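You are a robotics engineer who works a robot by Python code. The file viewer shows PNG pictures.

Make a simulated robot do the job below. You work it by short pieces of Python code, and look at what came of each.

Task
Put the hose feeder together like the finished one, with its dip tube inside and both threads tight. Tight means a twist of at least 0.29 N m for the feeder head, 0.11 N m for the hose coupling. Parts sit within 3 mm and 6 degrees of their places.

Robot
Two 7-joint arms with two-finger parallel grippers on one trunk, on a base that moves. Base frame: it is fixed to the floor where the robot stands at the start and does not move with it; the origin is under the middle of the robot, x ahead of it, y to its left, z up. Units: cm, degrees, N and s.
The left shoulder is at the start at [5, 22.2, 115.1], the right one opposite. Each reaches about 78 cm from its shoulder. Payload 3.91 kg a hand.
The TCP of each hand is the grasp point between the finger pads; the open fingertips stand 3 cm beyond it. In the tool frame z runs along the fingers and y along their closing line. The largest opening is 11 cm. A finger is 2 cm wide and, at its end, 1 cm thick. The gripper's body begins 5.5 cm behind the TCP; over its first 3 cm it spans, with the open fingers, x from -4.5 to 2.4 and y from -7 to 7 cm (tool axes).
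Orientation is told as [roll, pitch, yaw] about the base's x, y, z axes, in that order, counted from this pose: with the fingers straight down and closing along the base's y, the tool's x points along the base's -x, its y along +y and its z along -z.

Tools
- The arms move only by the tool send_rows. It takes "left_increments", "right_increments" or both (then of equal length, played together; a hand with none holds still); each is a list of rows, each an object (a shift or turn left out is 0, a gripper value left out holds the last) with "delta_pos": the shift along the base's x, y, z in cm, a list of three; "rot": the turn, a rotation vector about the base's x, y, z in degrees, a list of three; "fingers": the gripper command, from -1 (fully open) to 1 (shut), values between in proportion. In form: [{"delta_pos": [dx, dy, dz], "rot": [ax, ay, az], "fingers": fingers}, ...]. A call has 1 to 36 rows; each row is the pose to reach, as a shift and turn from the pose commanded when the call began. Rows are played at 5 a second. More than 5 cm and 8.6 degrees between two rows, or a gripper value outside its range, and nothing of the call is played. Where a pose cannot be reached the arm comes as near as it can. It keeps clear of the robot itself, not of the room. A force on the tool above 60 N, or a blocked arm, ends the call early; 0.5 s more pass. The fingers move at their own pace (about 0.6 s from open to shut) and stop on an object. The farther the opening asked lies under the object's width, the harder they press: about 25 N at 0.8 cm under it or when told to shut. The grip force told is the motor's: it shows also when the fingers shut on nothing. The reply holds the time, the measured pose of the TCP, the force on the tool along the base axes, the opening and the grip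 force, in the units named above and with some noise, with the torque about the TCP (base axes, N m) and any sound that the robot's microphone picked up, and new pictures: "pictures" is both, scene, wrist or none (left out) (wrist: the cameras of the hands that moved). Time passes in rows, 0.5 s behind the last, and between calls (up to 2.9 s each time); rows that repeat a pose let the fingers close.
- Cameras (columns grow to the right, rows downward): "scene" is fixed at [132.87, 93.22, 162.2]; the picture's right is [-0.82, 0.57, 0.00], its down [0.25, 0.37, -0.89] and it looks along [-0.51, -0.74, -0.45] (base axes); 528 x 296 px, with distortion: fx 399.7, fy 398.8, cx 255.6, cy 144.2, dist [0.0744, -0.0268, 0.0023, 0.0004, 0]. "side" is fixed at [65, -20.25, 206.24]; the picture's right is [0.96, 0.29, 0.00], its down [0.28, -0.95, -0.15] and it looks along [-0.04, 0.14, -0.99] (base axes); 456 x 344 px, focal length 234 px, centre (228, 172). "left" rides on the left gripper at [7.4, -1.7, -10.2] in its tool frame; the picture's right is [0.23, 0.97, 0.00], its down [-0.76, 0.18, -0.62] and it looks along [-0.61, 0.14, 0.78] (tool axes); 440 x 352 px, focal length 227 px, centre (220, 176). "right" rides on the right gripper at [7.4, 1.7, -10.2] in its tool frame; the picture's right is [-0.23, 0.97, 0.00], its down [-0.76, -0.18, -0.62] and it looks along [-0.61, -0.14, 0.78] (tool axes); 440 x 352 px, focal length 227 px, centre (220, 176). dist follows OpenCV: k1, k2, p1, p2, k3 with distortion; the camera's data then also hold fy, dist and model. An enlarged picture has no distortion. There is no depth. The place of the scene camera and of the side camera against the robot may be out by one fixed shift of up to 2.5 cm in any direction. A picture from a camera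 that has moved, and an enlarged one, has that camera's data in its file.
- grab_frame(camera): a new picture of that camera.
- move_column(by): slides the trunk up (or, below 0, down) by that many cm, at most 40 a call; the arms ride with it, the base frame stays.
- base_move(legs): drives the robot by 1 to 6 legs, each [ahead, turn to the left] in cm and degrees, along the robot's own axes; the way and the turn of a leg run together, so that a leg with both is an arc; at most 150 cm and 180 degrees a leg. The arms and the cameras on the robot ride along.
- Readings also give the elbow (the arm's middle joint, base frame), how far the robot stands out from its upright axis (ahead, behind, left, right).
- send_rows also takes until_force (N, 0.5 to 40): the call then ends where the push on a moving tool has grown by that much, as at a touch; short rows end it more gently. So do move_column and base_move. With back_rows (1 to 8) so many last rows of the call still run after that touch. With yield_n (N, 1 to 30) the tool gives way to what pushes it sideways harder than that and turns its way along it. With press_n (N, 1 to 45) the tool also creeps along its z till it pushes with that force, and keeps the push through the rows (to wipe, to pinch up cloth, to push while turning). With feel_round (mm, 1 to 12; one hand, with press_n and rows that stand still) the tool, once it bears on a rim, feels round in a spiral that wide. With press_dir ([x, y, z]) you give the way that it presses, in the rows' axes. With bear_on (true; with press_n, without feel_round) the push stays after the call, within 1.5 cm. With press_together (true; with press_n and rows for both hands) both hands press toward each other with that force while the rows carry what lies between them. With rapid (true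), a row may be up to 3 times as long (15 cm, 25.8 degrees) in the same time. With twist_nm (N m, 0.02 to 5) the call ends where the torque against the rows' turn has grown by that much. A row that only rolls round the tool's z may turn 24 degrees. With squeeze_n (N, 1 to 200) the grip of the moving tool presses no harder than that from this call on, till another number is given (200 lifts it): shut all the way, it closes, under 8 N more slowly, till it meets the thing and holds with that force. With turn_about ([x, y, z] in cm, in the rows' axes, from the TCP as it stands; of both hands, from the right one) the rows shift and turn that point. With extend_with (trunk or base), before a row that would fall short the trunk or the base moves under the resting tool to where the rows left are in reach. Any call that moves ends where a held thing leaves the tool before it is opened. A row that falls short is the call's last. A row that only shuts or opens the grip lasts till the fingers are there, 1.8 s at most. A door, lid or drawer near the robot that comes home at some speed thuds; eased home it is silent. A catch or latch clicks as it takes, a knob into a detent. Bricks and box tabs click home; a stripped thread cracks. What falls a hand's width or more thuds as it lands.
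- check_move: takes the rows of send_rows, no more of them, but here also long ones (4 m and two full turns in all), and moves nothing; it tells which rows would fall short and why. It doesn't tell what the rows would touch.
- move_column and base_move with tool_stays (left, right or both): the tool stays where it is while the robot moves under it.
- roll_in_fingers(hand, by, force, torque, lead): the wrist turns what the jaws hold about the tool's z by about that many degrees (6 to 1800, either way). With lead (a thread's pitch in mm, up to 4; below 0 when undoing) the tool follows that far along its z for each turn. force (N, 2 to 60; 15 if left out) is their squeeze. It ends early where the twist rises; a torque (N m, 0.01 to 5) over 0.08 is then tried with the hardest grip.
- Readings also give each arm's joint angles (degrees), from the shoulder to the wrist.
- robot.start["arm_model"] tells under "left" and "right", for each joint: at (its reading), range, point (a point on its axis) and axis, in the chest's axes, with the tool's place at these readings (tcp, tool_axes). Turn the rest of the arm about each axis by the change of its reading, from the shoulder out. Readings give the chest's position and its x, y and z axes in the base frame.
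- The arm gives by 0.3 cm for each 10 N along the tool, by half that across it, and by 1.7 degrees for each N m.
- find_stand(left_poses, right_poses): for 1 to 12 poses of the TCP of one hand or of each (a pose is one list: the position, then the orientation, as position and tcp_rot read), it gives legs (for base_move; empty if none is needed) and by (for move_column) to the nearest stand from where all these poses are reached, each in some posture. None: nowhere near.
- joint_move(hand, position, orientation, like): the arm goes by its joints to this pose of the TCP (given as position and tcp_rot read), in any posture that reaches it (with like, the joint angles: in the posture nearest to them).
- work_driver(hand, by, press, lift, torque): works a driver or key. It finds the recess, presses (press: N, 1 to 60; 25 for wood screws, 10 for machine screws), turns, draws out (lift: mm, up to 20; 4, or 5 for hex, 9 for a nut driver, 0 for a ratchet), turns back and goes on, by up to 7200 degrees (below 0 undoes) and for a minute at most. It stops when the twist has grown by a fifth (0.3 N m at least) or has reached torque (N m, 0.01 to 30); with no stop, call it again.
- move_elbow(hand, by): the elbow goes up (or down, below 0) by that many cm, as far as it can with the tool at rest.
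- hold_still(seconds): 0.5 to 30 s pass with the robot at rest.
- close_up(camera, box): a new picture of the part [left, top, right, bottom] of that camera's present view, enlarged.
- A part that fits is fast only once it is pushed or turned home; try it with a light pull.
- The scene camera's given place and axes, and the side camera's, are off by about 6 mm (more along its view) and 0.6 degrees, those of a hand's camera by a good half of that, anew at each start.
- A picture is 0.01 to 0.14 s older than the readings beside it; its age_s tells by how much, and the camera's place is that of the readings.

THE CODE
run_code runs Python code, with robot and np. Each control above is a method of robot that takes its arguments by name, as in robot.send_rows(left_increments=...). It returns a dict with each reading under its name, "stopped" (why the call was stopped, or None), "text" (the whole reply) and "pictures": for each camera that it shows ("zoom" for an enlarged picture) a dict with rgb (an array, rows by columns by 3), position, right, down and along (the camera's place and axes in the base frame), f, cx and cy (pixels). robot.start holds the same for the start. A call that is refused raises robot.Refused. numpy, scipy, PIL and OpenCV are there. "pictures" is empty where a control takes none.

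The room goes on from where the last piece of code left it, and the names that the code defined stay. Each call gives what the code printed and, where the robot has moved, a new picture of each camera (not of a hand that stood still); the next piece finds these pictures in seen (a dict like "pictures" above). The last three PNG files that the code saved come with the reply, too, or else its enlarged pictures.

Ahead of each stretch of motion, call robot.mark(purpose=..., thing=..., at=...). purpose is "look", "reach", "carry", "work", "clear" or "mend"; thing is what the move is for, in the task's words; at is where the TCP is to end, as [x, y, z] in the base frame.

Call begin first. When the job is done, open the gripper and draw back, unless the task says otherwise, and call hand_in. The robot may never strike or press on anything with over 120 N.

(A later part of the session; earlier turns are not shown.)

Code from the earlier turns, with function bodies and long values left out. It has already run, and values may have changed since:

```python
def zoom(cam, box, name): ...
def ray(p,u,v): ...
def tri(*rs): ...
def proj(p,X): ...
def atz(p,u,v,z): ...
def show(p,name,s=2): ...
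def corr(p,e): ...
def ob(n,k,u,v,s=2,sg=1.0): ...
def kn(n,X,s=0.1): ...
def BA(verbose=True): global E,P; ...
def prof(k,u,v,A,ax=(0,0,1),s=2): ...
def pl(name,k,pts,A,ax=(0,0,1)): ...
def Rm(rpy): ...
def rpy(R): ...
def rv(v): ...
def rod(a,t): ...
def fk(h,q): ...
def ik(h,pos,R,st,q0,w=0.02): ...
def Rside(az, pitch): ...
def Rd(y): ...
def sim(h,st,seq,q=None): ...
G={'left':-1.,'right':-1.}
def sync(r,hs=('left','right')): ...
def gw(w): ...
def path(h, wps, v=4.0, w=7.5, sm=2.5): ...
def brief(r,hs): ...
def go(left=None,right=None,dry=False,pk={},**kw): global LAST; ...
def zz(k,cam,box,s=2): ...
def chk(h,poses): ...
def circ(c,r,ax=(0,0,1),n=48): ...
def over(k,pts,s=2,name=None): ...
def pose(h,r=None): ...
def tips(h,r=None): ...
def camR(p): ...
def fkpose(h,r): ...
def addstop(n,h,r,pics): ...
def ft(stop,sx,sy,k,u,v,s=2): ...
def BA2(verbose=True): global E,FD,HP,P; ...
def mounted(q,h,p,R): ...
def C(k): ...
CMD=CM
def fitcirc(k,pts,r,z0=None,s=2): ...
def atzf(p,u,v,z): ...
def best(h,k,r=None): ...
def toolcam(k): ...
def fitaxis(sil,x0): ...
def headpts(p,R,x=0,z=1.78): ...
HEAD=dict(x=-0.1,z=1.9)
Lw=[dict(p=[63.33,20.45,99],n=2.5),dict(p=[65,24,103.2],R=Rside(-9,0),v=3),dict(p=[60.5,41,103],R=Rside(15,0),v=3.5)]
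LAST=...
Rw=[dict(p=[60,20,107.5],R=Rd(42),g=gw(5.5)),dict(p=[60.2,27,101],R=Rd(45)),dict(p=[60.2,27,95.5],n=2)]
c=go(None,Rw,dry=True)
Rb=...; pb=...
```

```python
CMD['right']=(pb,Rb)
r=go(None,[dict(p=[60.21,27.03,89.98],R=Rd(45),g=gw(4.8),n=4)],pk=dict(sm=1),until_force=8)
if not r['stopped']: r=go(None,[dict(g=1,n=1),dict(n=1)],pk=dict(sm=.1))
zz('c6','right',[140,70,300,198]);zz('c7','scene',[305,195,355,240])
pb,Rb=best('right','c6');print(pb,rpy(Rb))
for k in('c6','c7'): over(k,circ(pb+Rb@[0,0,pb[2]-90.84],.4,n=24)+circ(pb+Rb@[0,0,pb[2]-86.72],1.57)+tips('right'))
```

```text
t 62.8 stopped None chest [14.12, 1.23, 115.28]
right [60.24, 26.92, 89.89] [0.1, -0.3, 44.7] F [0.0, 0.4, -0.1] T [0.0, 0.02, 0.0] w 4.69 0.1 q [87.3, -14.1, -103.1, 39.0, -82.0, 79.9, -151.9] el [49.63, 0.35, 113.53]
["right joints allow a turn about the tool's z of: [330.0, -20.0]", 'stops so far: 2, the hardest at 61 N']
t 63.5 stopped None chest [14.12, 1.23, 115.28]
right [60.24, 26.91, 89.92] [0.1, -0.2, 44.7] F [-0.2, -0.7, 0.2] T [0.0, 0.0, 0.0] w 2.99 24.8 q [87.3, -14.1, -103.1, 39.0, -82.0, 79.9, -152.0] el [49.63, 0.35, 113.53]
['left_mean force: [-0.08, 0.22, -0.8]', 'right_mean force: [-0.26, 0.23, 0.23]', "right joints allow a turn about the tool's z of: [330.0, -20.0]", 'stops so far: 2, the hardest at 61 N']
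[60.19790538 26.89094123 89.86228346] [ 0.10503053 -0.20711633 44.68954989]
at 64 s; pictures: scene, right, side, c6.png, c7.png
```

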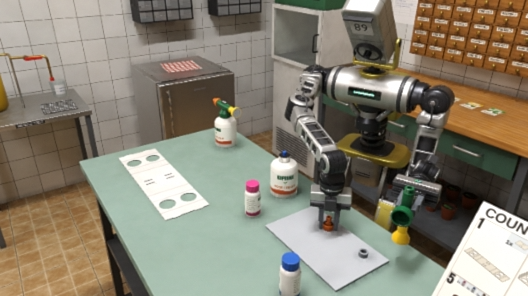

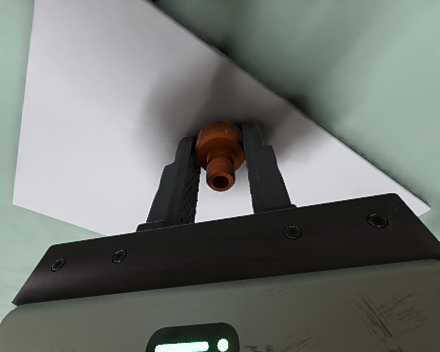

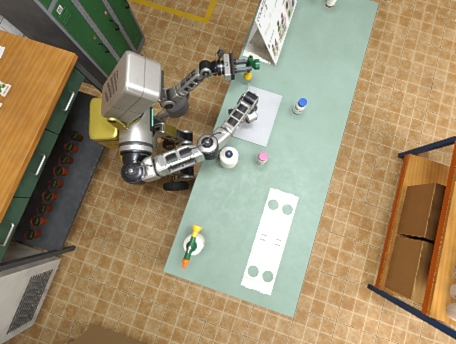

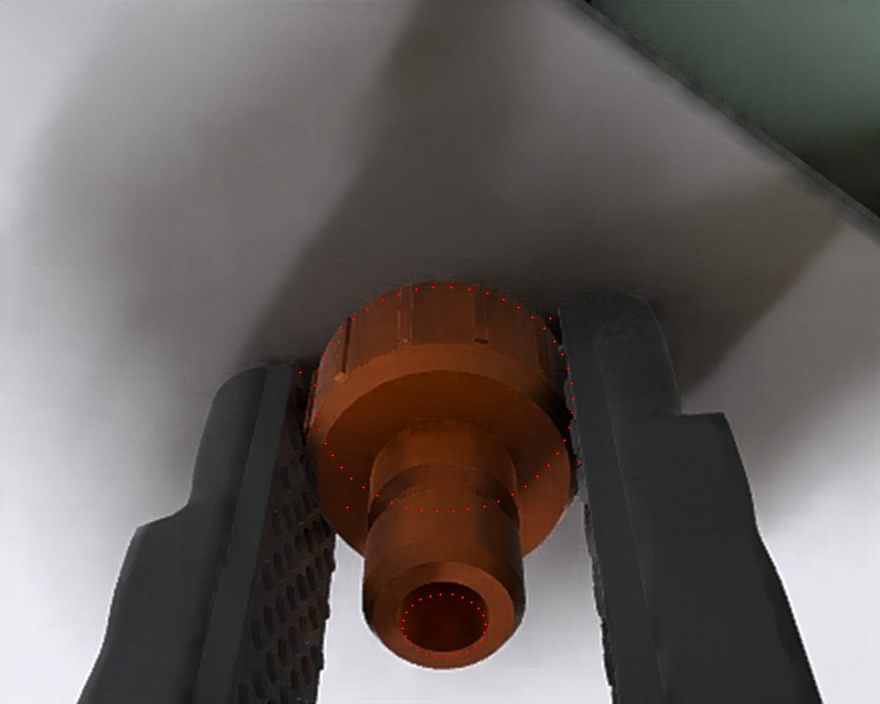

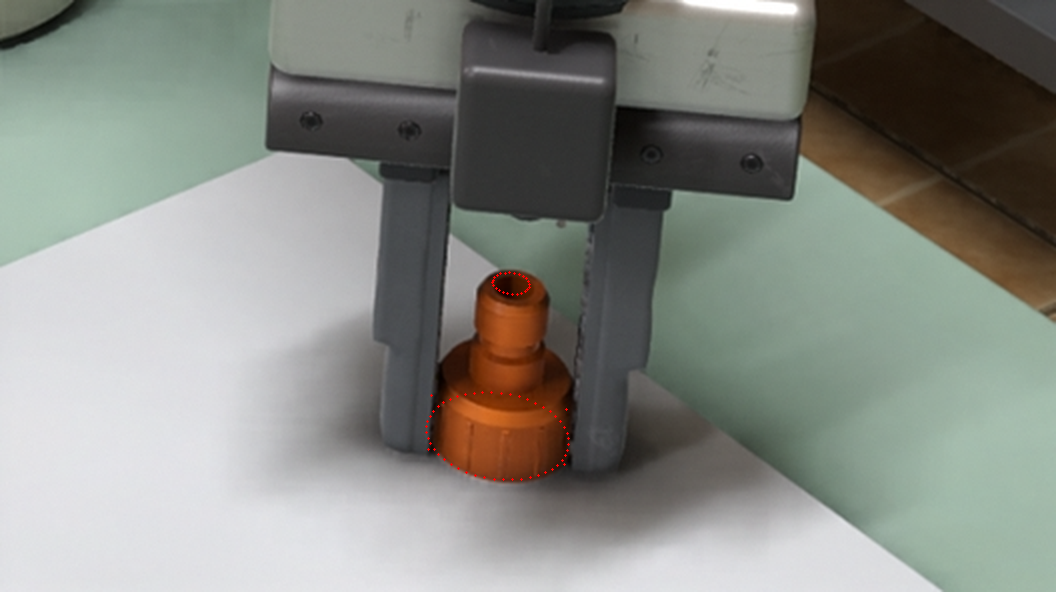

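```python
CMD['right']=(pb,Rb)
S=np.array([59.5,19.5]);Rh=Rside(-10,0);pl_=np.r_[S,96.25]-Rh@[0,0,1.9]
Rw=[dict(p=[60.2,26.9,93],n=1.5),dict(p=[*S,109.5],R=Rd(47)),dict(n=6.5),dict(p=[*S,106.4],n=2.5)]
Lw=[dict(n=3.5),dict(p=[56.3,31,98.3],R=Rside(2,0),v=3.5),dict(p=pl_+[0,0,1.1],R=Rh,v=3),dict(p=pl_,n=3)]
c=go(Lw,Rw,dry=True)
if 'every row' in c['text']:
    robot.mark(purpose='carry',thing='hose coupling onto the thread of the feeder head',at=[*map(float,S),105.2])
    r=go(Lw,Rw)
    zz('c8','right',[140,40,300,168]);zz('c9','left',[170,0,320,120]);zz('d1','scene',[298,145,348,190])
    print(best('left','c9')[0],best('left','c9')[1][:,0],best('right','c8')[0],best('right','c8')[1][:,2])
```

```text
18 rows
every row is in reach
t 67.6 stopped None chest [14.12, 1.23, 115.34]
left [57.83, 19.89, 96.39] [8.0, 89.9, 178.0] F [-0.5, 0.0, -0.4] T [0.0, 0.01, -0.02] w 2.46 25.1 q [-1.9, -0.1, -20.9, 117.8, -160.3, 27.7, -18.4] el [11.78, 23.34, 85.57]
right [59.5, 19.62, 106.77] [-0.3, 0.1, 47.2] F [0.2, -0.4, -0.6] T [-0.01, 0.0, -0.03] w 2.99 25.0 q [106.7, 4.6, -95.8, 66.8, -73.2, 92.7, -145.3] el [53.41, -8.59, 123.73]
["left joints allow a turn about the tool's z of: [160.0, 0.0]", "right joints allow a turn about the tool's z of: [340.0, -20.0]", 'stops so far: 2, the hardest at 61 N']
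[57.7881888  19.83705076 96.34184859] [ 1.43516943e-03 -8.09537420e-04  9.99998642e-01] [ 59.51896249  19.64498866 106.66399413] [ 0.00303433 -0.00284253 -0.99999136]
at 68 s; pictures: scene, right, left, side, c8.png, c9.png, d1.png
```

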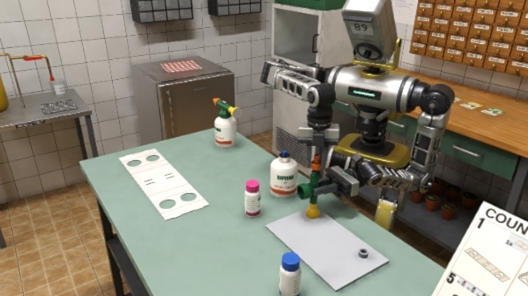

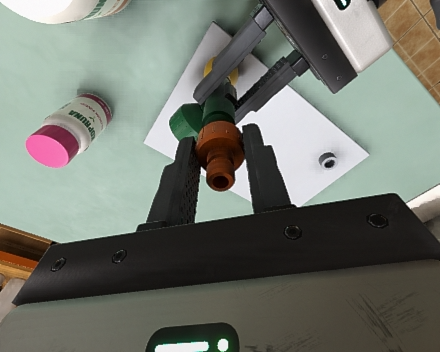

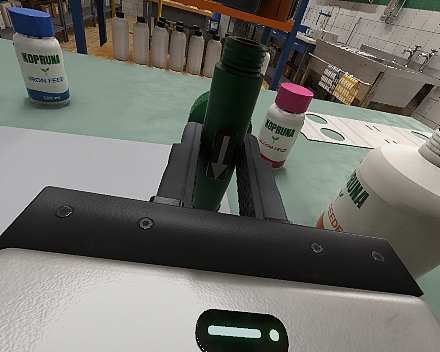

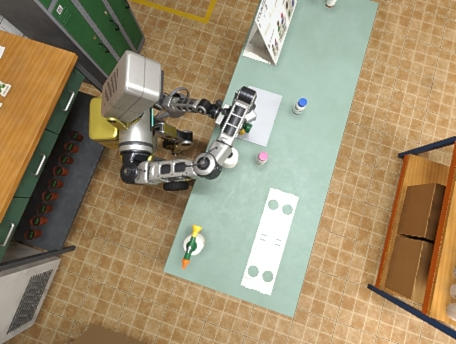

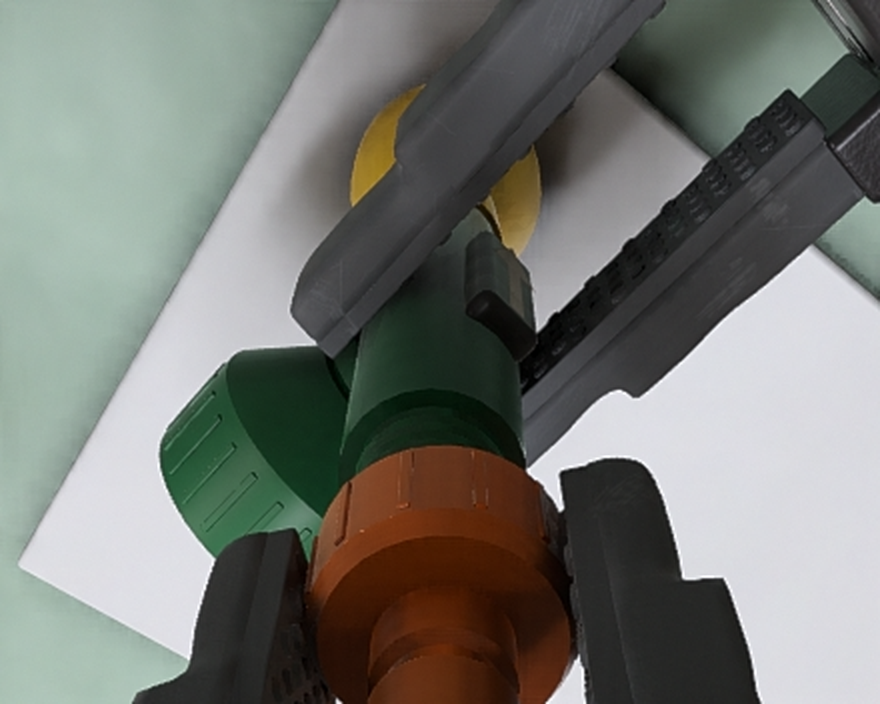

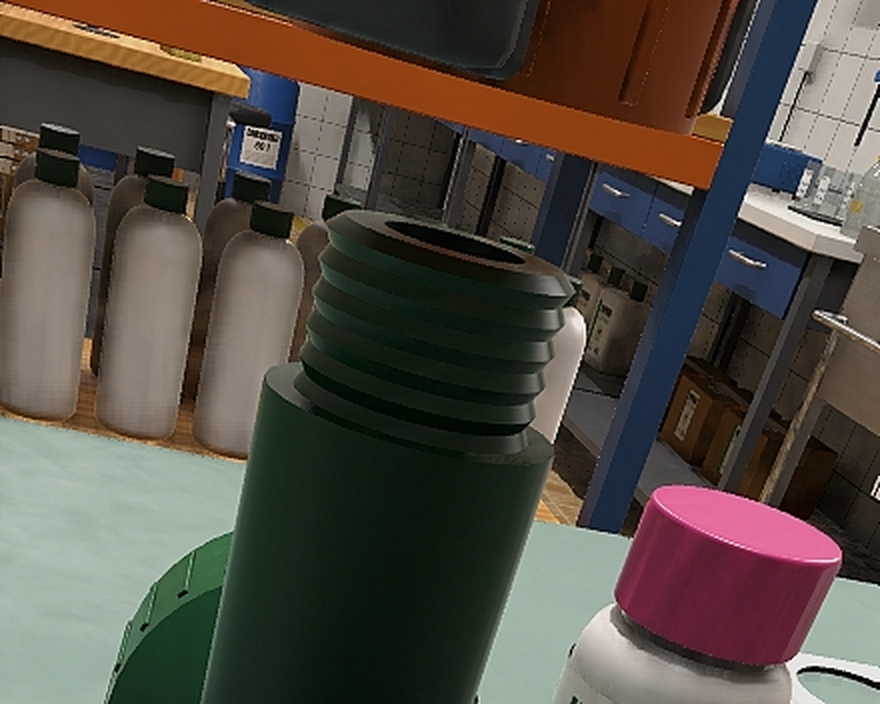

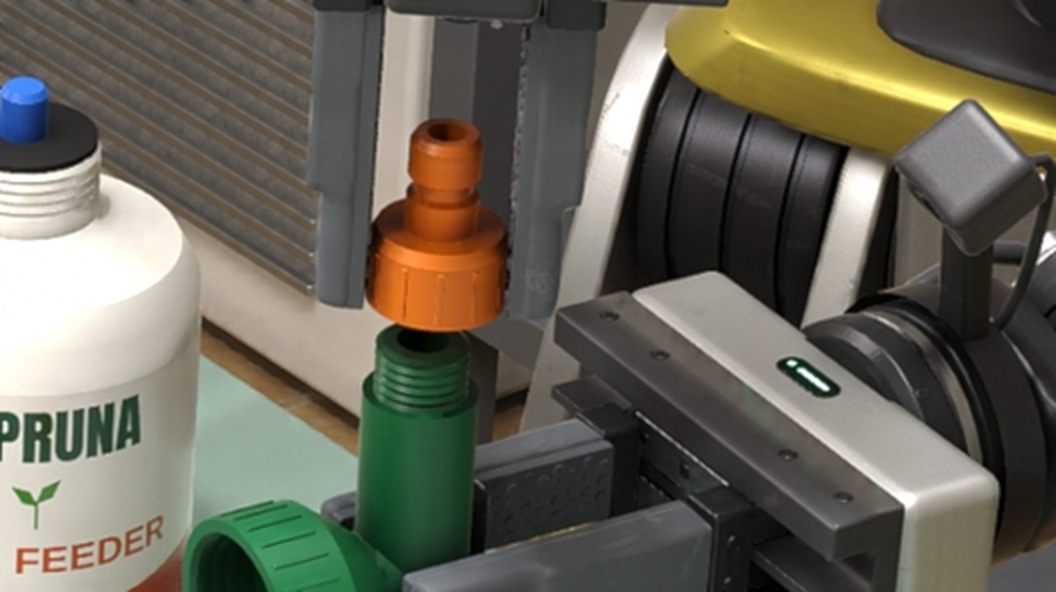

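```python
def side(k,pts,A): return [prof(k,u,v,[A[0],A[1],0]) for u,v in pts]
Hh=[59.66,19.51];Cc=[59.48,19.6]
print('scene barrel',side('d1',[(362,420),(476,420),(358,540),(472,540)],Hh),'nut',side('d1',[(410,150),(483,152),(367,285),(504,290)],Cc))
print('right barrel',side('c8',[(343,455),(523,440)],Hh),'nut',side('c8',[(310,620),(572,620)],Cc))
print('left barrel',side('c9',[(262,400),(548,470)],Hh),'nut',side('c9',[(704,90),(727,15)],Cc))
print('shoulder near pt',atz(C('c8'),436/2,388/2,101.07),'nut near',atz(C('c8'),440/2,446/2,103.42))
```

```text
scene barrel [(100.21, -1.24), (100.45, 1.28), (97.06, -1.16), (97.32, 1.39)] nut [(107.07, -0.77), (107.15, 0.8), (103.64, -1.52), (103.78, 1.48)]
right barrel [(100.81, 1.23), (100.23, -1.3)] nut [(105.23, 1.47), (105.17, -1.44)]
left barrel [(100.94, -1.24), (101.01, 1.3)] nut [(103.8, 1.52), (104.24, 1.51)]
shoulder near pt [ 58.55  18.85 101.07] nut near [ 58.27  18.75 103.42]
at 68 s; pictures: none, as the robot has not moved
```

```python
CMD['right']=best('right','c8');CMD['left']=best('left','c9');p=CMD['right'][0]
r=go(None,[dict(p=p+[.17,-.09,-.7],R=Rd(47.2),n=2),dict(p=p+[.17,-.09,-2.6],v=.2)],pk=dict(sm=.1),until_force=3.5)
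zz('c9','left',[170,0,320,120]);zz('d1','scene',[298,145,348,190])
```

```text
t 70.2 stopped stopped in row 11 (right hand): the force on the tool changed by as much as was asked; the commanded pose now lies on the row's line, as far along as the tool got chest [14.12, 1.23, 115.34]
right [59.54, 19.44, 104.73] [0.3, 0.0, 47.1] F [0.1, -0.3, -0.3] T [0.01, 0.05, -0.02] w 2.99 25.1 q [104.7, 5.3, -96.4, 68.0, -74.3, 90.8, -145.2] el [53.79, -8.93, 122.49]
["right joints allow a turn about the tool's z of: [340.0, -20.0]", 'stops so far: 2, the hardest at 61 N', "stopped in row 11 (right hand): the force on the tool changed by as much as was asked; the commanded pose now lies on the row's line, as far along as the tool got"]
at 70 s; pictures: scene, right, left, side, c9.png, d1.png
```

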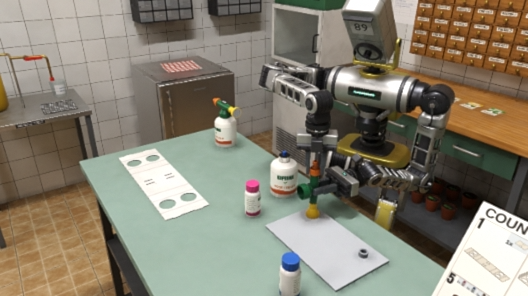

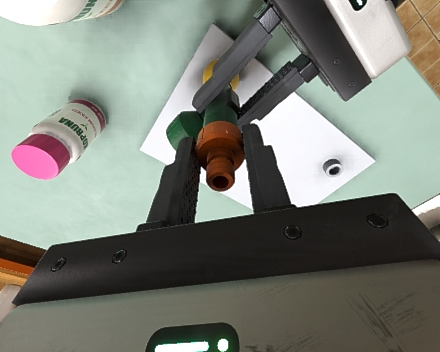

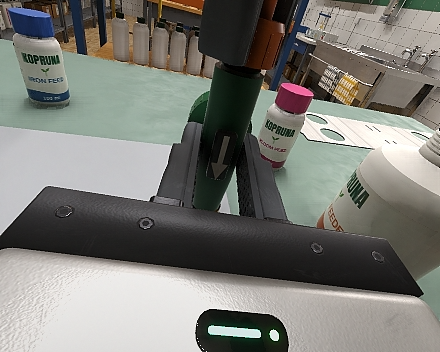

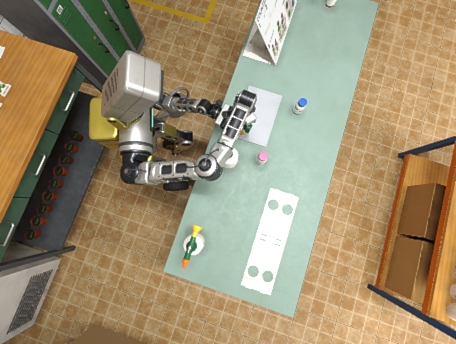

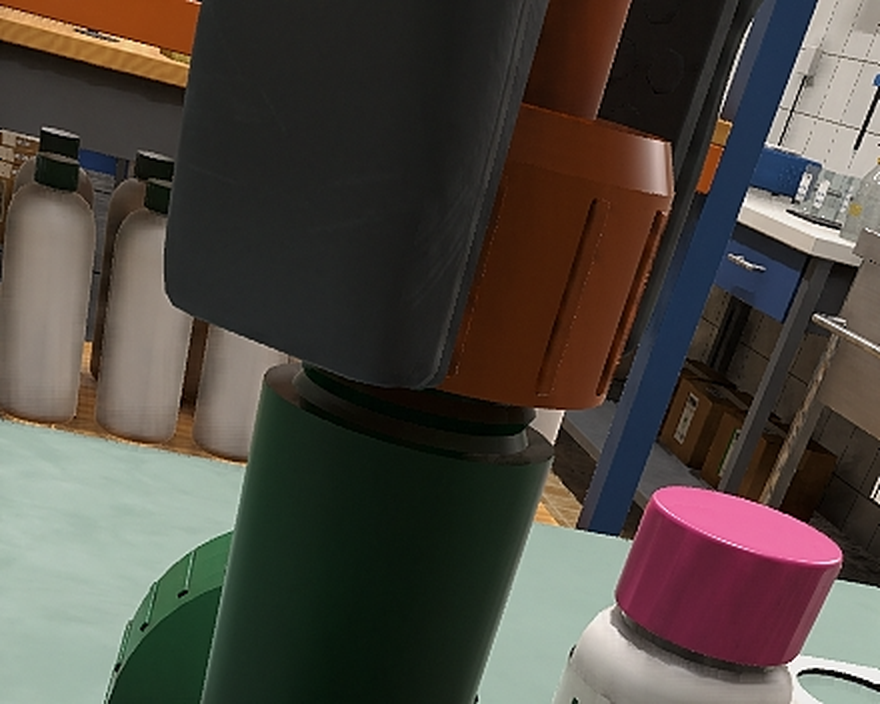

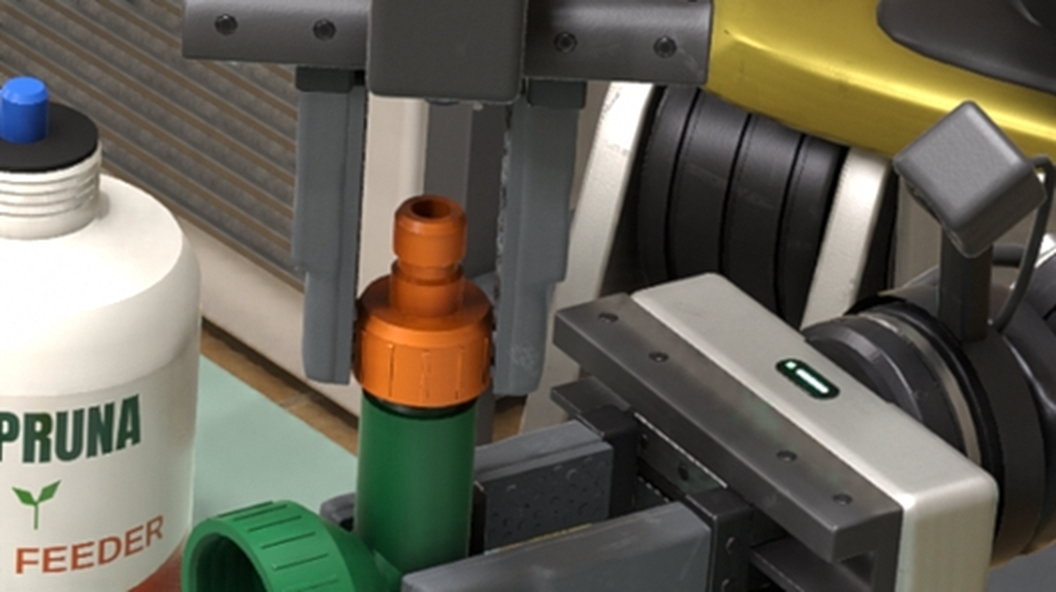

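```python
def spin(h,deg,step=15,dz=0.,**kw):
    global LAST
    n=int(np.ceil(abs(deg)/step));ax=CMD[h][1][:,2]
    rows=[{'rot':[float(x) for x in ax*deg*(i+1)/n],'delta_pos':[0,0,float(dz*(i+1)/n)]} for i in range(n)]
    rows+=[rows[-1]]*kw.pop('hold',0)
    r=robot.send_rows(**{h+'_increments':rows},**kw);LAST=r;sync(r,[h]);brief(r,['left','right']);return r
CMD['right']=best('right',seen['right'])
robot.mark(purpose='work',thing='hose coupling',at=[59.6,19.5,104.35])
r=spin('right',310,press_n=4,twist_nm=0.1)
zz('c9','left',[170,0,320,120]);zz('d1','scene',[298,145,348,190])
```

```text
t 74.8 stopped None chest [14.11, 1.22, 115.34]
left [57.82, 19.76, 96.27] [-66.9, 89.8, 103.1] F [0.8, -0.7, -0.5] T [0.1, 0.01, -0.04] w 2.46 25.1 q [-1.9, 0.0, -21.0, 117.7, -160.3, 27.5, -18.5] el [12.17, 23.31, 85.56]
right [59.7, 19.46, 104.48] [0.4, -0.3, 97.1] F [0.1, 0.7, 3.6] T [0.05, 0.13, -0.02] w 2.99 25.2 q [120.5, -0.3, -123.3, 68.2, -47.6, 75.1, 156.3] el [50.43, -7.42, 129.55]
["right joints allow a turn about the tool's z of: [30.0, -330.0]", 'stops so far: 2, the hardest at 61 N']
at 75 s; pictures: scene, right, left, side, c9.png, d1.png
```

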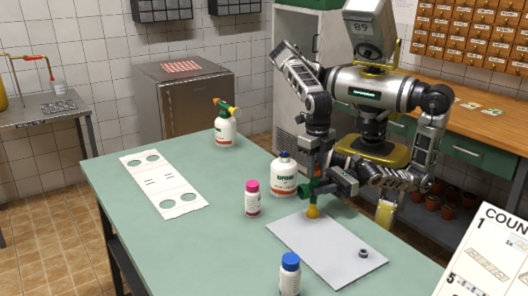

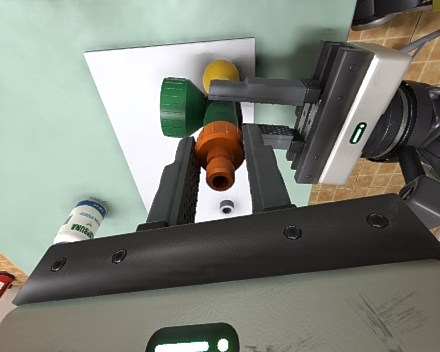

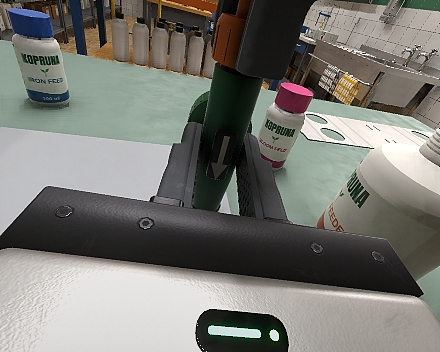

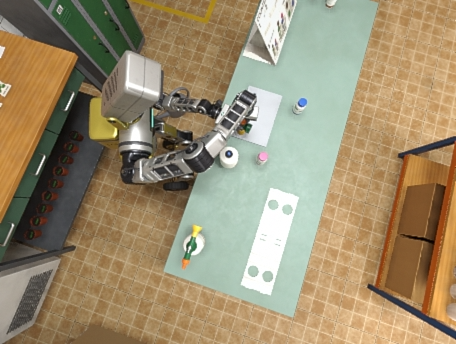

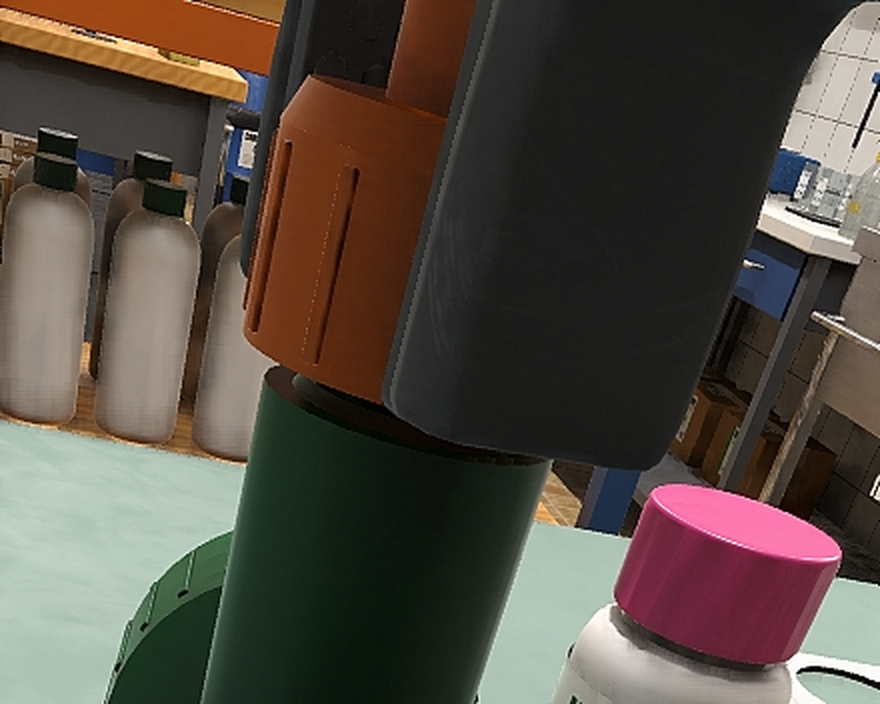

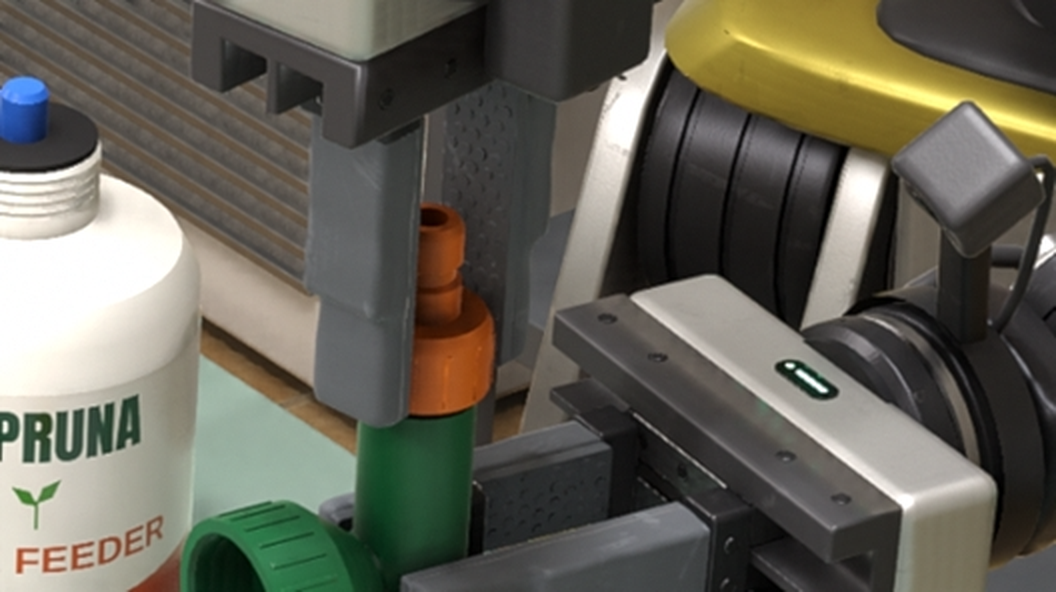

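```python
def regrip(h,back,wopen,dz=0.,step=23,**kw):
    global LAST
    ax=CMD[h][1][:,2];n=int(np.ceil(back/step));g=gw(wopen)
    rows=[{'fingers':g}]+[{'rot':[float(x) for x in -ax*back*(i+1)/n],'fingers':g} for i in range(n)]
    rows+=[dict(rows[-1],fingers=1.0)]
    r=robot.send_rows(**{h+'_increments':rows},**kw);LAST=r;sync(r,[h]);G[h]=1.;brief(r,[h]);return r
r=regrip('right',300,4.3)
zz('c8','right',[140,70,300,198])
if not r['stopped']:
    r=spin('right',150,step=8,press_n=3,twist_nm=0.07)
zz('c9','left',[170,0,320,120])
```

```text
t 79.0 stopped None chest [14.12, 1.23, 115.35]
right [59.44, 19.43, 104.25] [0.1, 0.3, 37.3] F [1.0, -0.6, 0.1] T [0.01, -0.03, -0.02] w 2.99 24.9 q [101.8, 5.6, -92.7, 68.3, -78.1, 93.1, -134.6] el [54.16, -8.88, 121.41]
["right joints allow a turn about the tool's z of: [330.0, -30.0]", 'stops so far: 2, the hardest at 61 N']
t 83.3 stopped None chest [14.11, 1.24, 115.35]
left [57.77, 19.75, 96.26] [-132.2, 89.7, 37.8] F [-0.6, -1.4, -0.7] T [0.12, -0.22, -0.08] w 2.47 25.0 q [-2.0, 0.2, -21.2, 117.7, -160.1, 27.0, -18.6] el [12.34, 23.37, 85.62]
right [59.7, 19.47, 104.24] [-0.2, -0.2, -113.2] F [0.2, 2.4, 1.8] T [0.14, 0.11, 0.06] w 2.99 24.8 q [106.4, 5.1, -100.2, 68.4, -71.4, 88.2, 14.9] el [53.59, -8.88, 123.26]
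["right joints allow a turn about the tool's z of: [180.0, -180.0]", 'stops so far: 2, the hardest at 61 N']
at 83 s; pictures: scene, right, left, side, c8.png, c9.png
```

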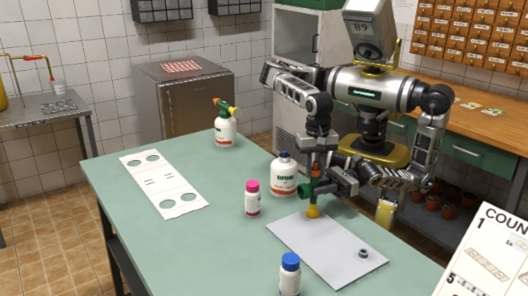

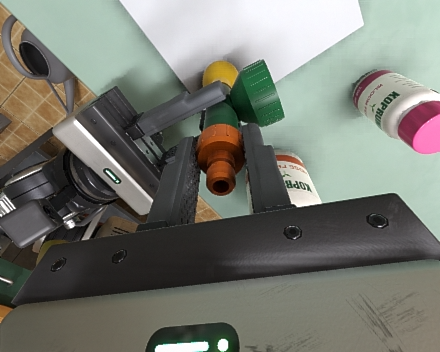

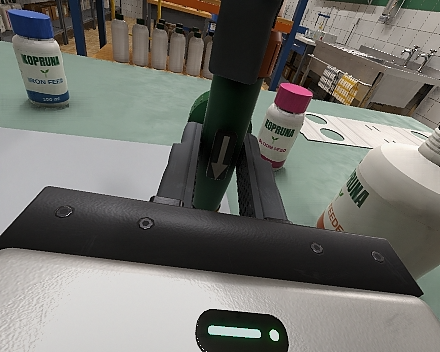

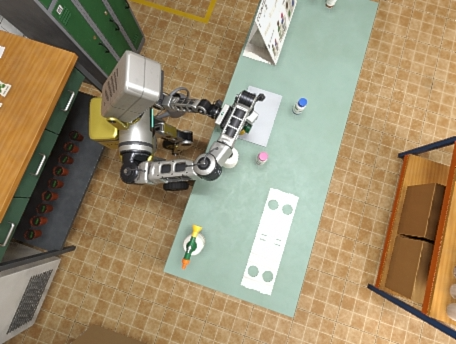

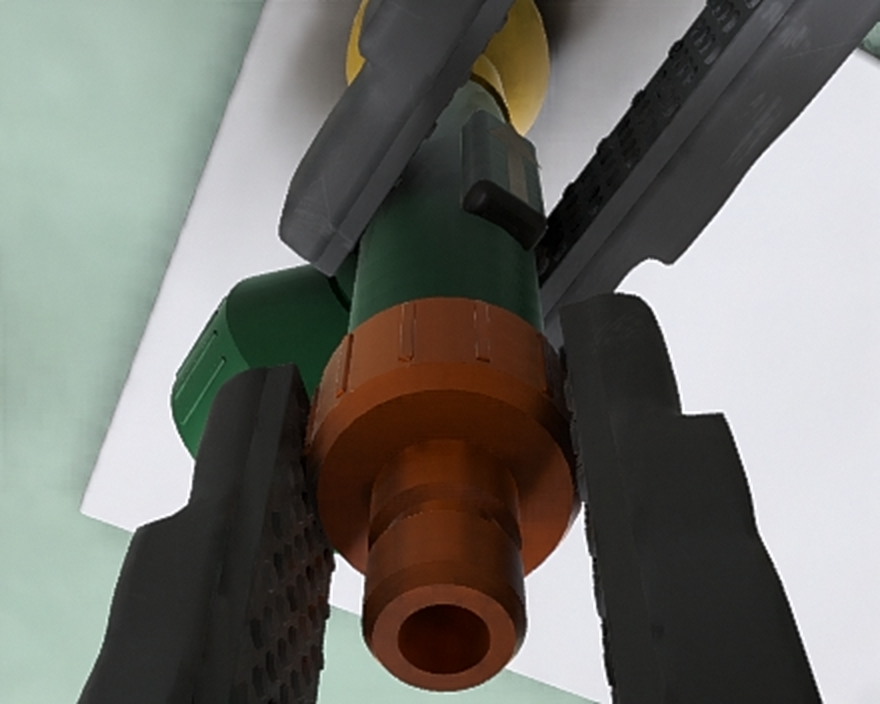

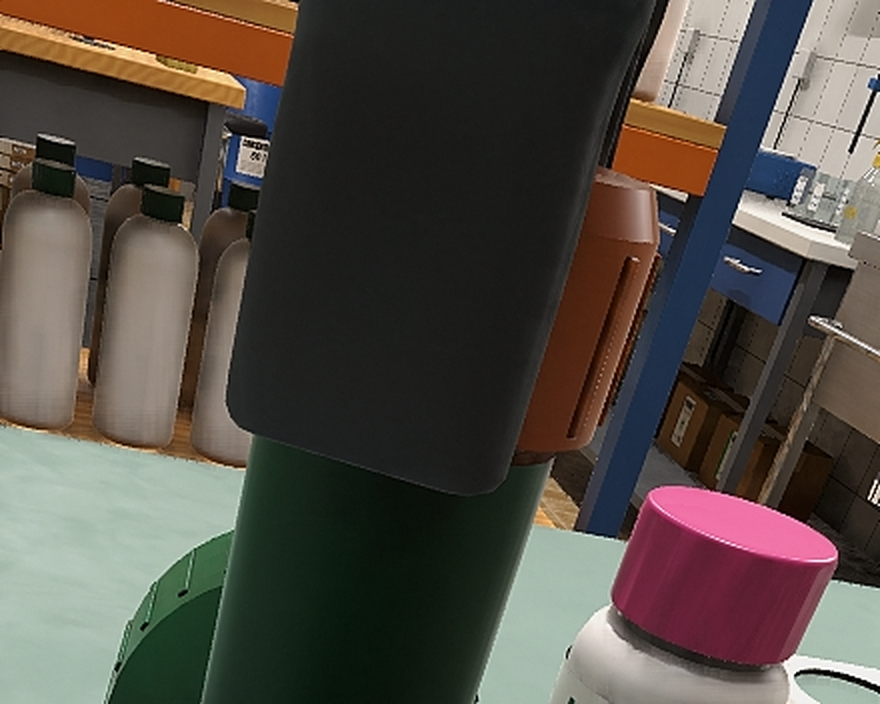

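```python
r=spin('right',100,step=4,dz=-0.06,twist_nm=0.08)
zz('c9','left',[170,0,320,120]);zz('c8','right',[140,70,300,198])
```

```text
t 88.9 stopped None chest [14.11, 1.23, 115.33]
left [57.78, 19.78, 96.26] [122.0, 90.0, -68.0] F [-2.1, -0.4, -1.5] T [0.0, -0.09, -0.05] w 2.46 25.4 q [-2.0, 0.0, -21.0, 117.8, -160.2, 27.4, -18.4] el [12.14, 23.58, 85.29]
right [59.83, 19.44, 104.17] [0.2, -0.3, 146.9] F [1.3, 1.1, 2.7] T [0.07, -0.01, 0.01] w 2.99 25.2 q [112.1, 3.6, -109.7, 68.4, -62.2, 82.5, 112.1] el [52.76, -8.35, 125.78]
["right joints allow a turn about the tool's z of: [80.0, -280.0]", 'stops so far: 2, the hardest at 61 N']
at 89 s; pictures: scene, right, left, side, c9.png, c8.png
```

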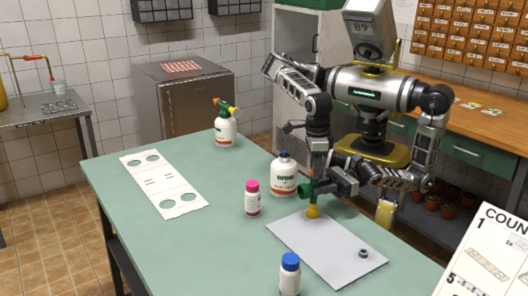

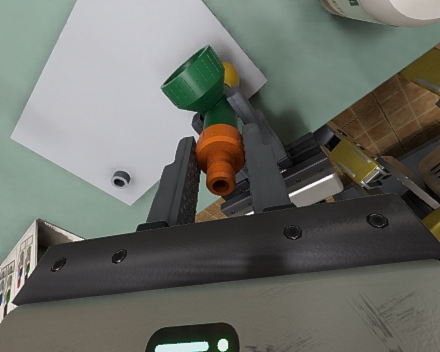

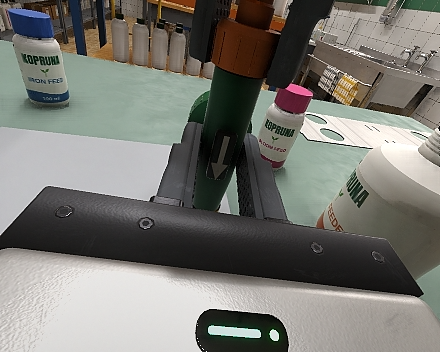

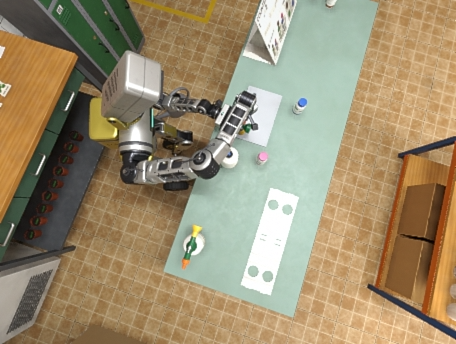

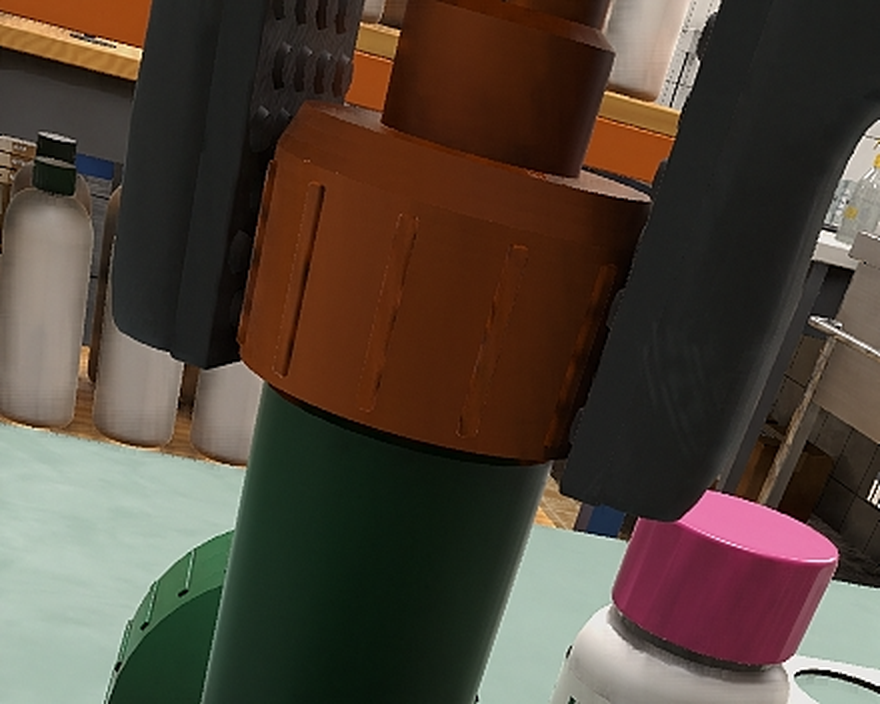

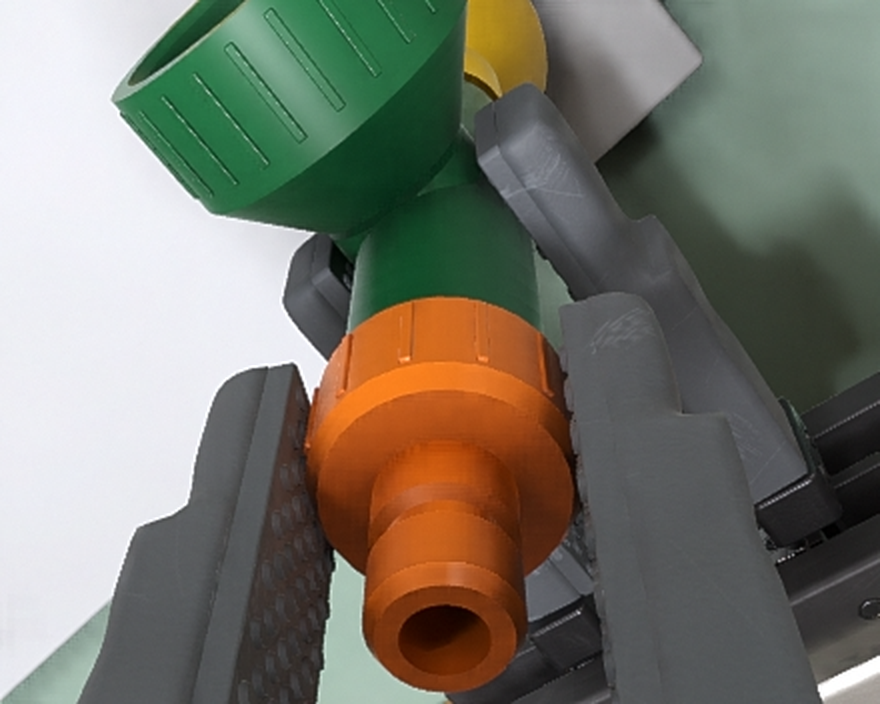

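```python
r=spin('right',66,step=4,dz=-0.04,twist_nm=0.11)
zz('c9','left',[170,0,320,120]);zz('c8','right',[140,70,300,198])
```

```text
t 92.5 stopped None chest [14.09, 1.25, 115.32]
left [57.77, 19.81, 96.28] [77.4, 89.9, -112.7] F [-0.8, 0.9, -0.8] T [-0.06, -0.03, -0.03] w 2.46 24.8 q [-2.0, -0.1, -21.0, 117.8, -160.2, 27.5, -18.4] el [12.14, 23.58, 85.29]
right [59.49, 19.45, 104.13] [0.3, 0.0, 81.4] F [0.9, -0.6, 1.8] T [-0.01, -0.04, 0.03] w 2.99 25.5 q [120.0, -0.3, -123.2, 68.6, -48.2, 74.9, 172.5] el [50.5, -7.23, 129.21]
["right joints allow a turn about the tool's z of: [10.0, -350.0]", 'stops so far: 2, the hardest at 61 N']
at 93 s; pictures: scene, right, left, side, c9.png, c8.png
```

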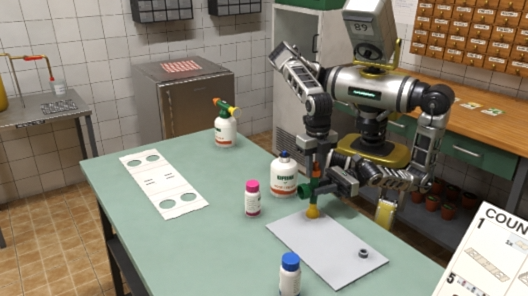

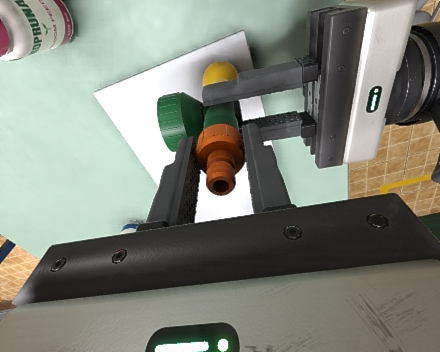

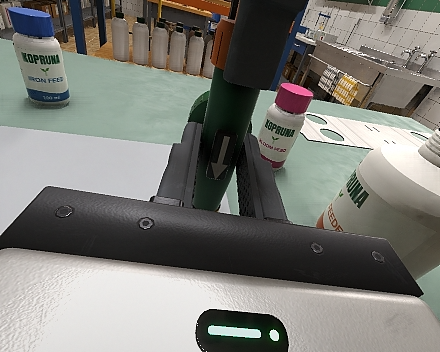

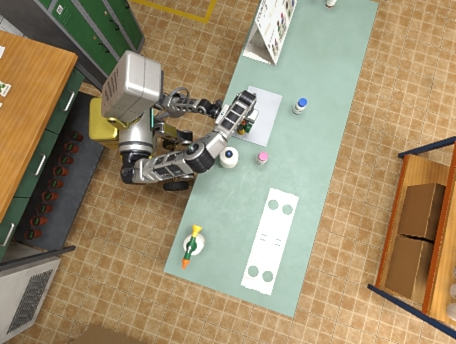

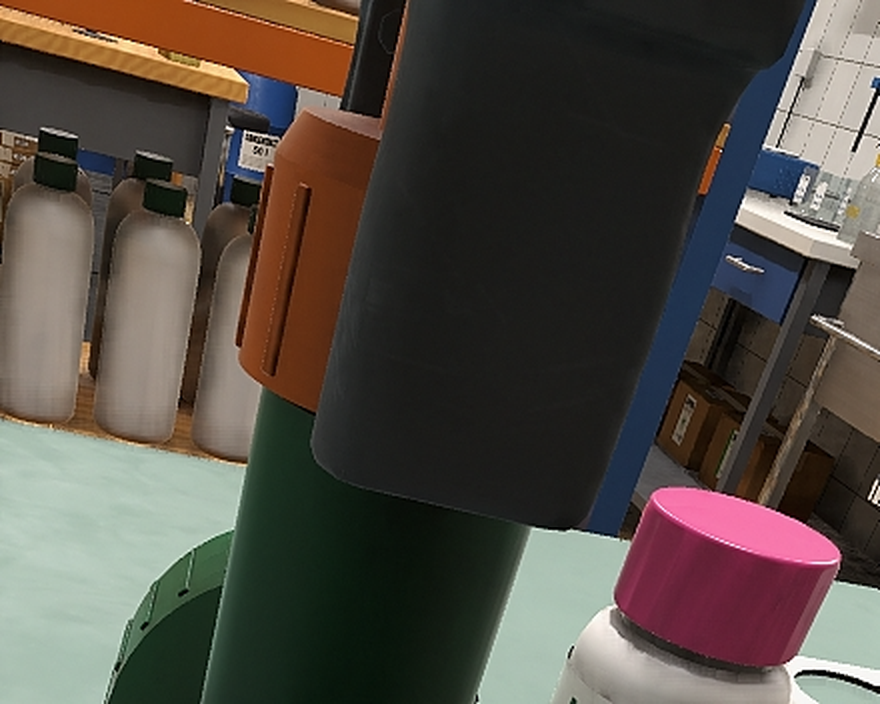

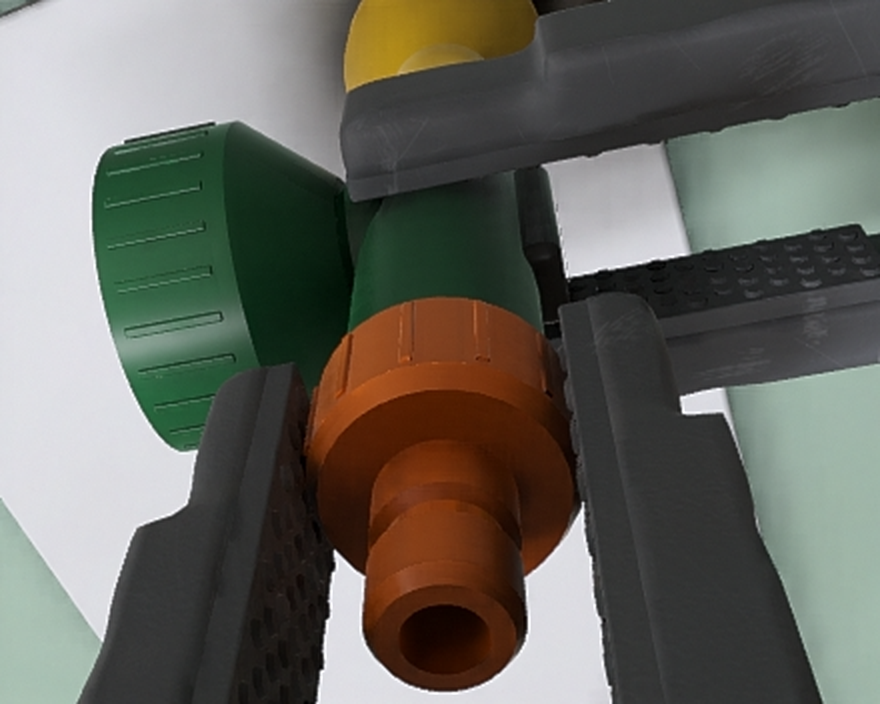

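```python
r=regrip('right',240,4.3)
zz('c8','right',[140,70,300,198])
if not r['stopped']:
    r=spin('right',180,step=5,dz=-0.1,twist_nm=0.13)
zz('c9','left',[170,0,320,120]);zz('d2','right',[140,70,300,198])
```

```text
t 96.3 stopped None chest [14.12, 1.23, 115.34]
right [59.69, 19.43, 104.03] [0.1, 0.5, -38.7] F [0.8, 0.8, 0.5] T [0.01, -0.02, 0.03] w 2.99 25.3 q [104.3, 5.7, -97.1, 68.8, -74.3, 89.6, -59.1] el [53.84, -8.9, 122.45]
["right joints allow a turn about the tool's z of: [240.0, -110.0]", 'stops so far: 2, the hardest at 61 N']
t 100.3 stopped stopped in row 17 (right hand): the torque grew by the amount asked; the commanded pose is now the measured one chest [14.09, 1.17, 115.44]
left [57.85, 19.77, 96.29] [-21.0, 89.7, 149.0] F [1.2, 0.1, 0.9] T [0.05, 0.06, 0.1] w 2.47 25.3 q [-1.9, -0.1, -21.0, 117.8, -160.4, 27.9, -18.4] el [12.48, 23.53, 85.5]
right [59.73, 19.41, 103.98] [-0.5, 0.3, -120.0] F [0.2, 0.9, 0.2] T [0.02, -0.02, -0.11] w 2.99 24.9 q [108.4, 5.0, -103.8, 69.0, -68.2, 85.4, 20.9] el [53.3, -9.22, 124.5]
["right joints allow a turn about the tool's z of: [170.0, -190.0]", 'stops so far: 2, the hardest at 61 N', 'stopped in row 17 (right hand): the torque grew by the amount asked; the commanded pose is now the measured one']
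at 100 s; pictures: scene, right, left, side, c8.png, c9.png, d2.png
```

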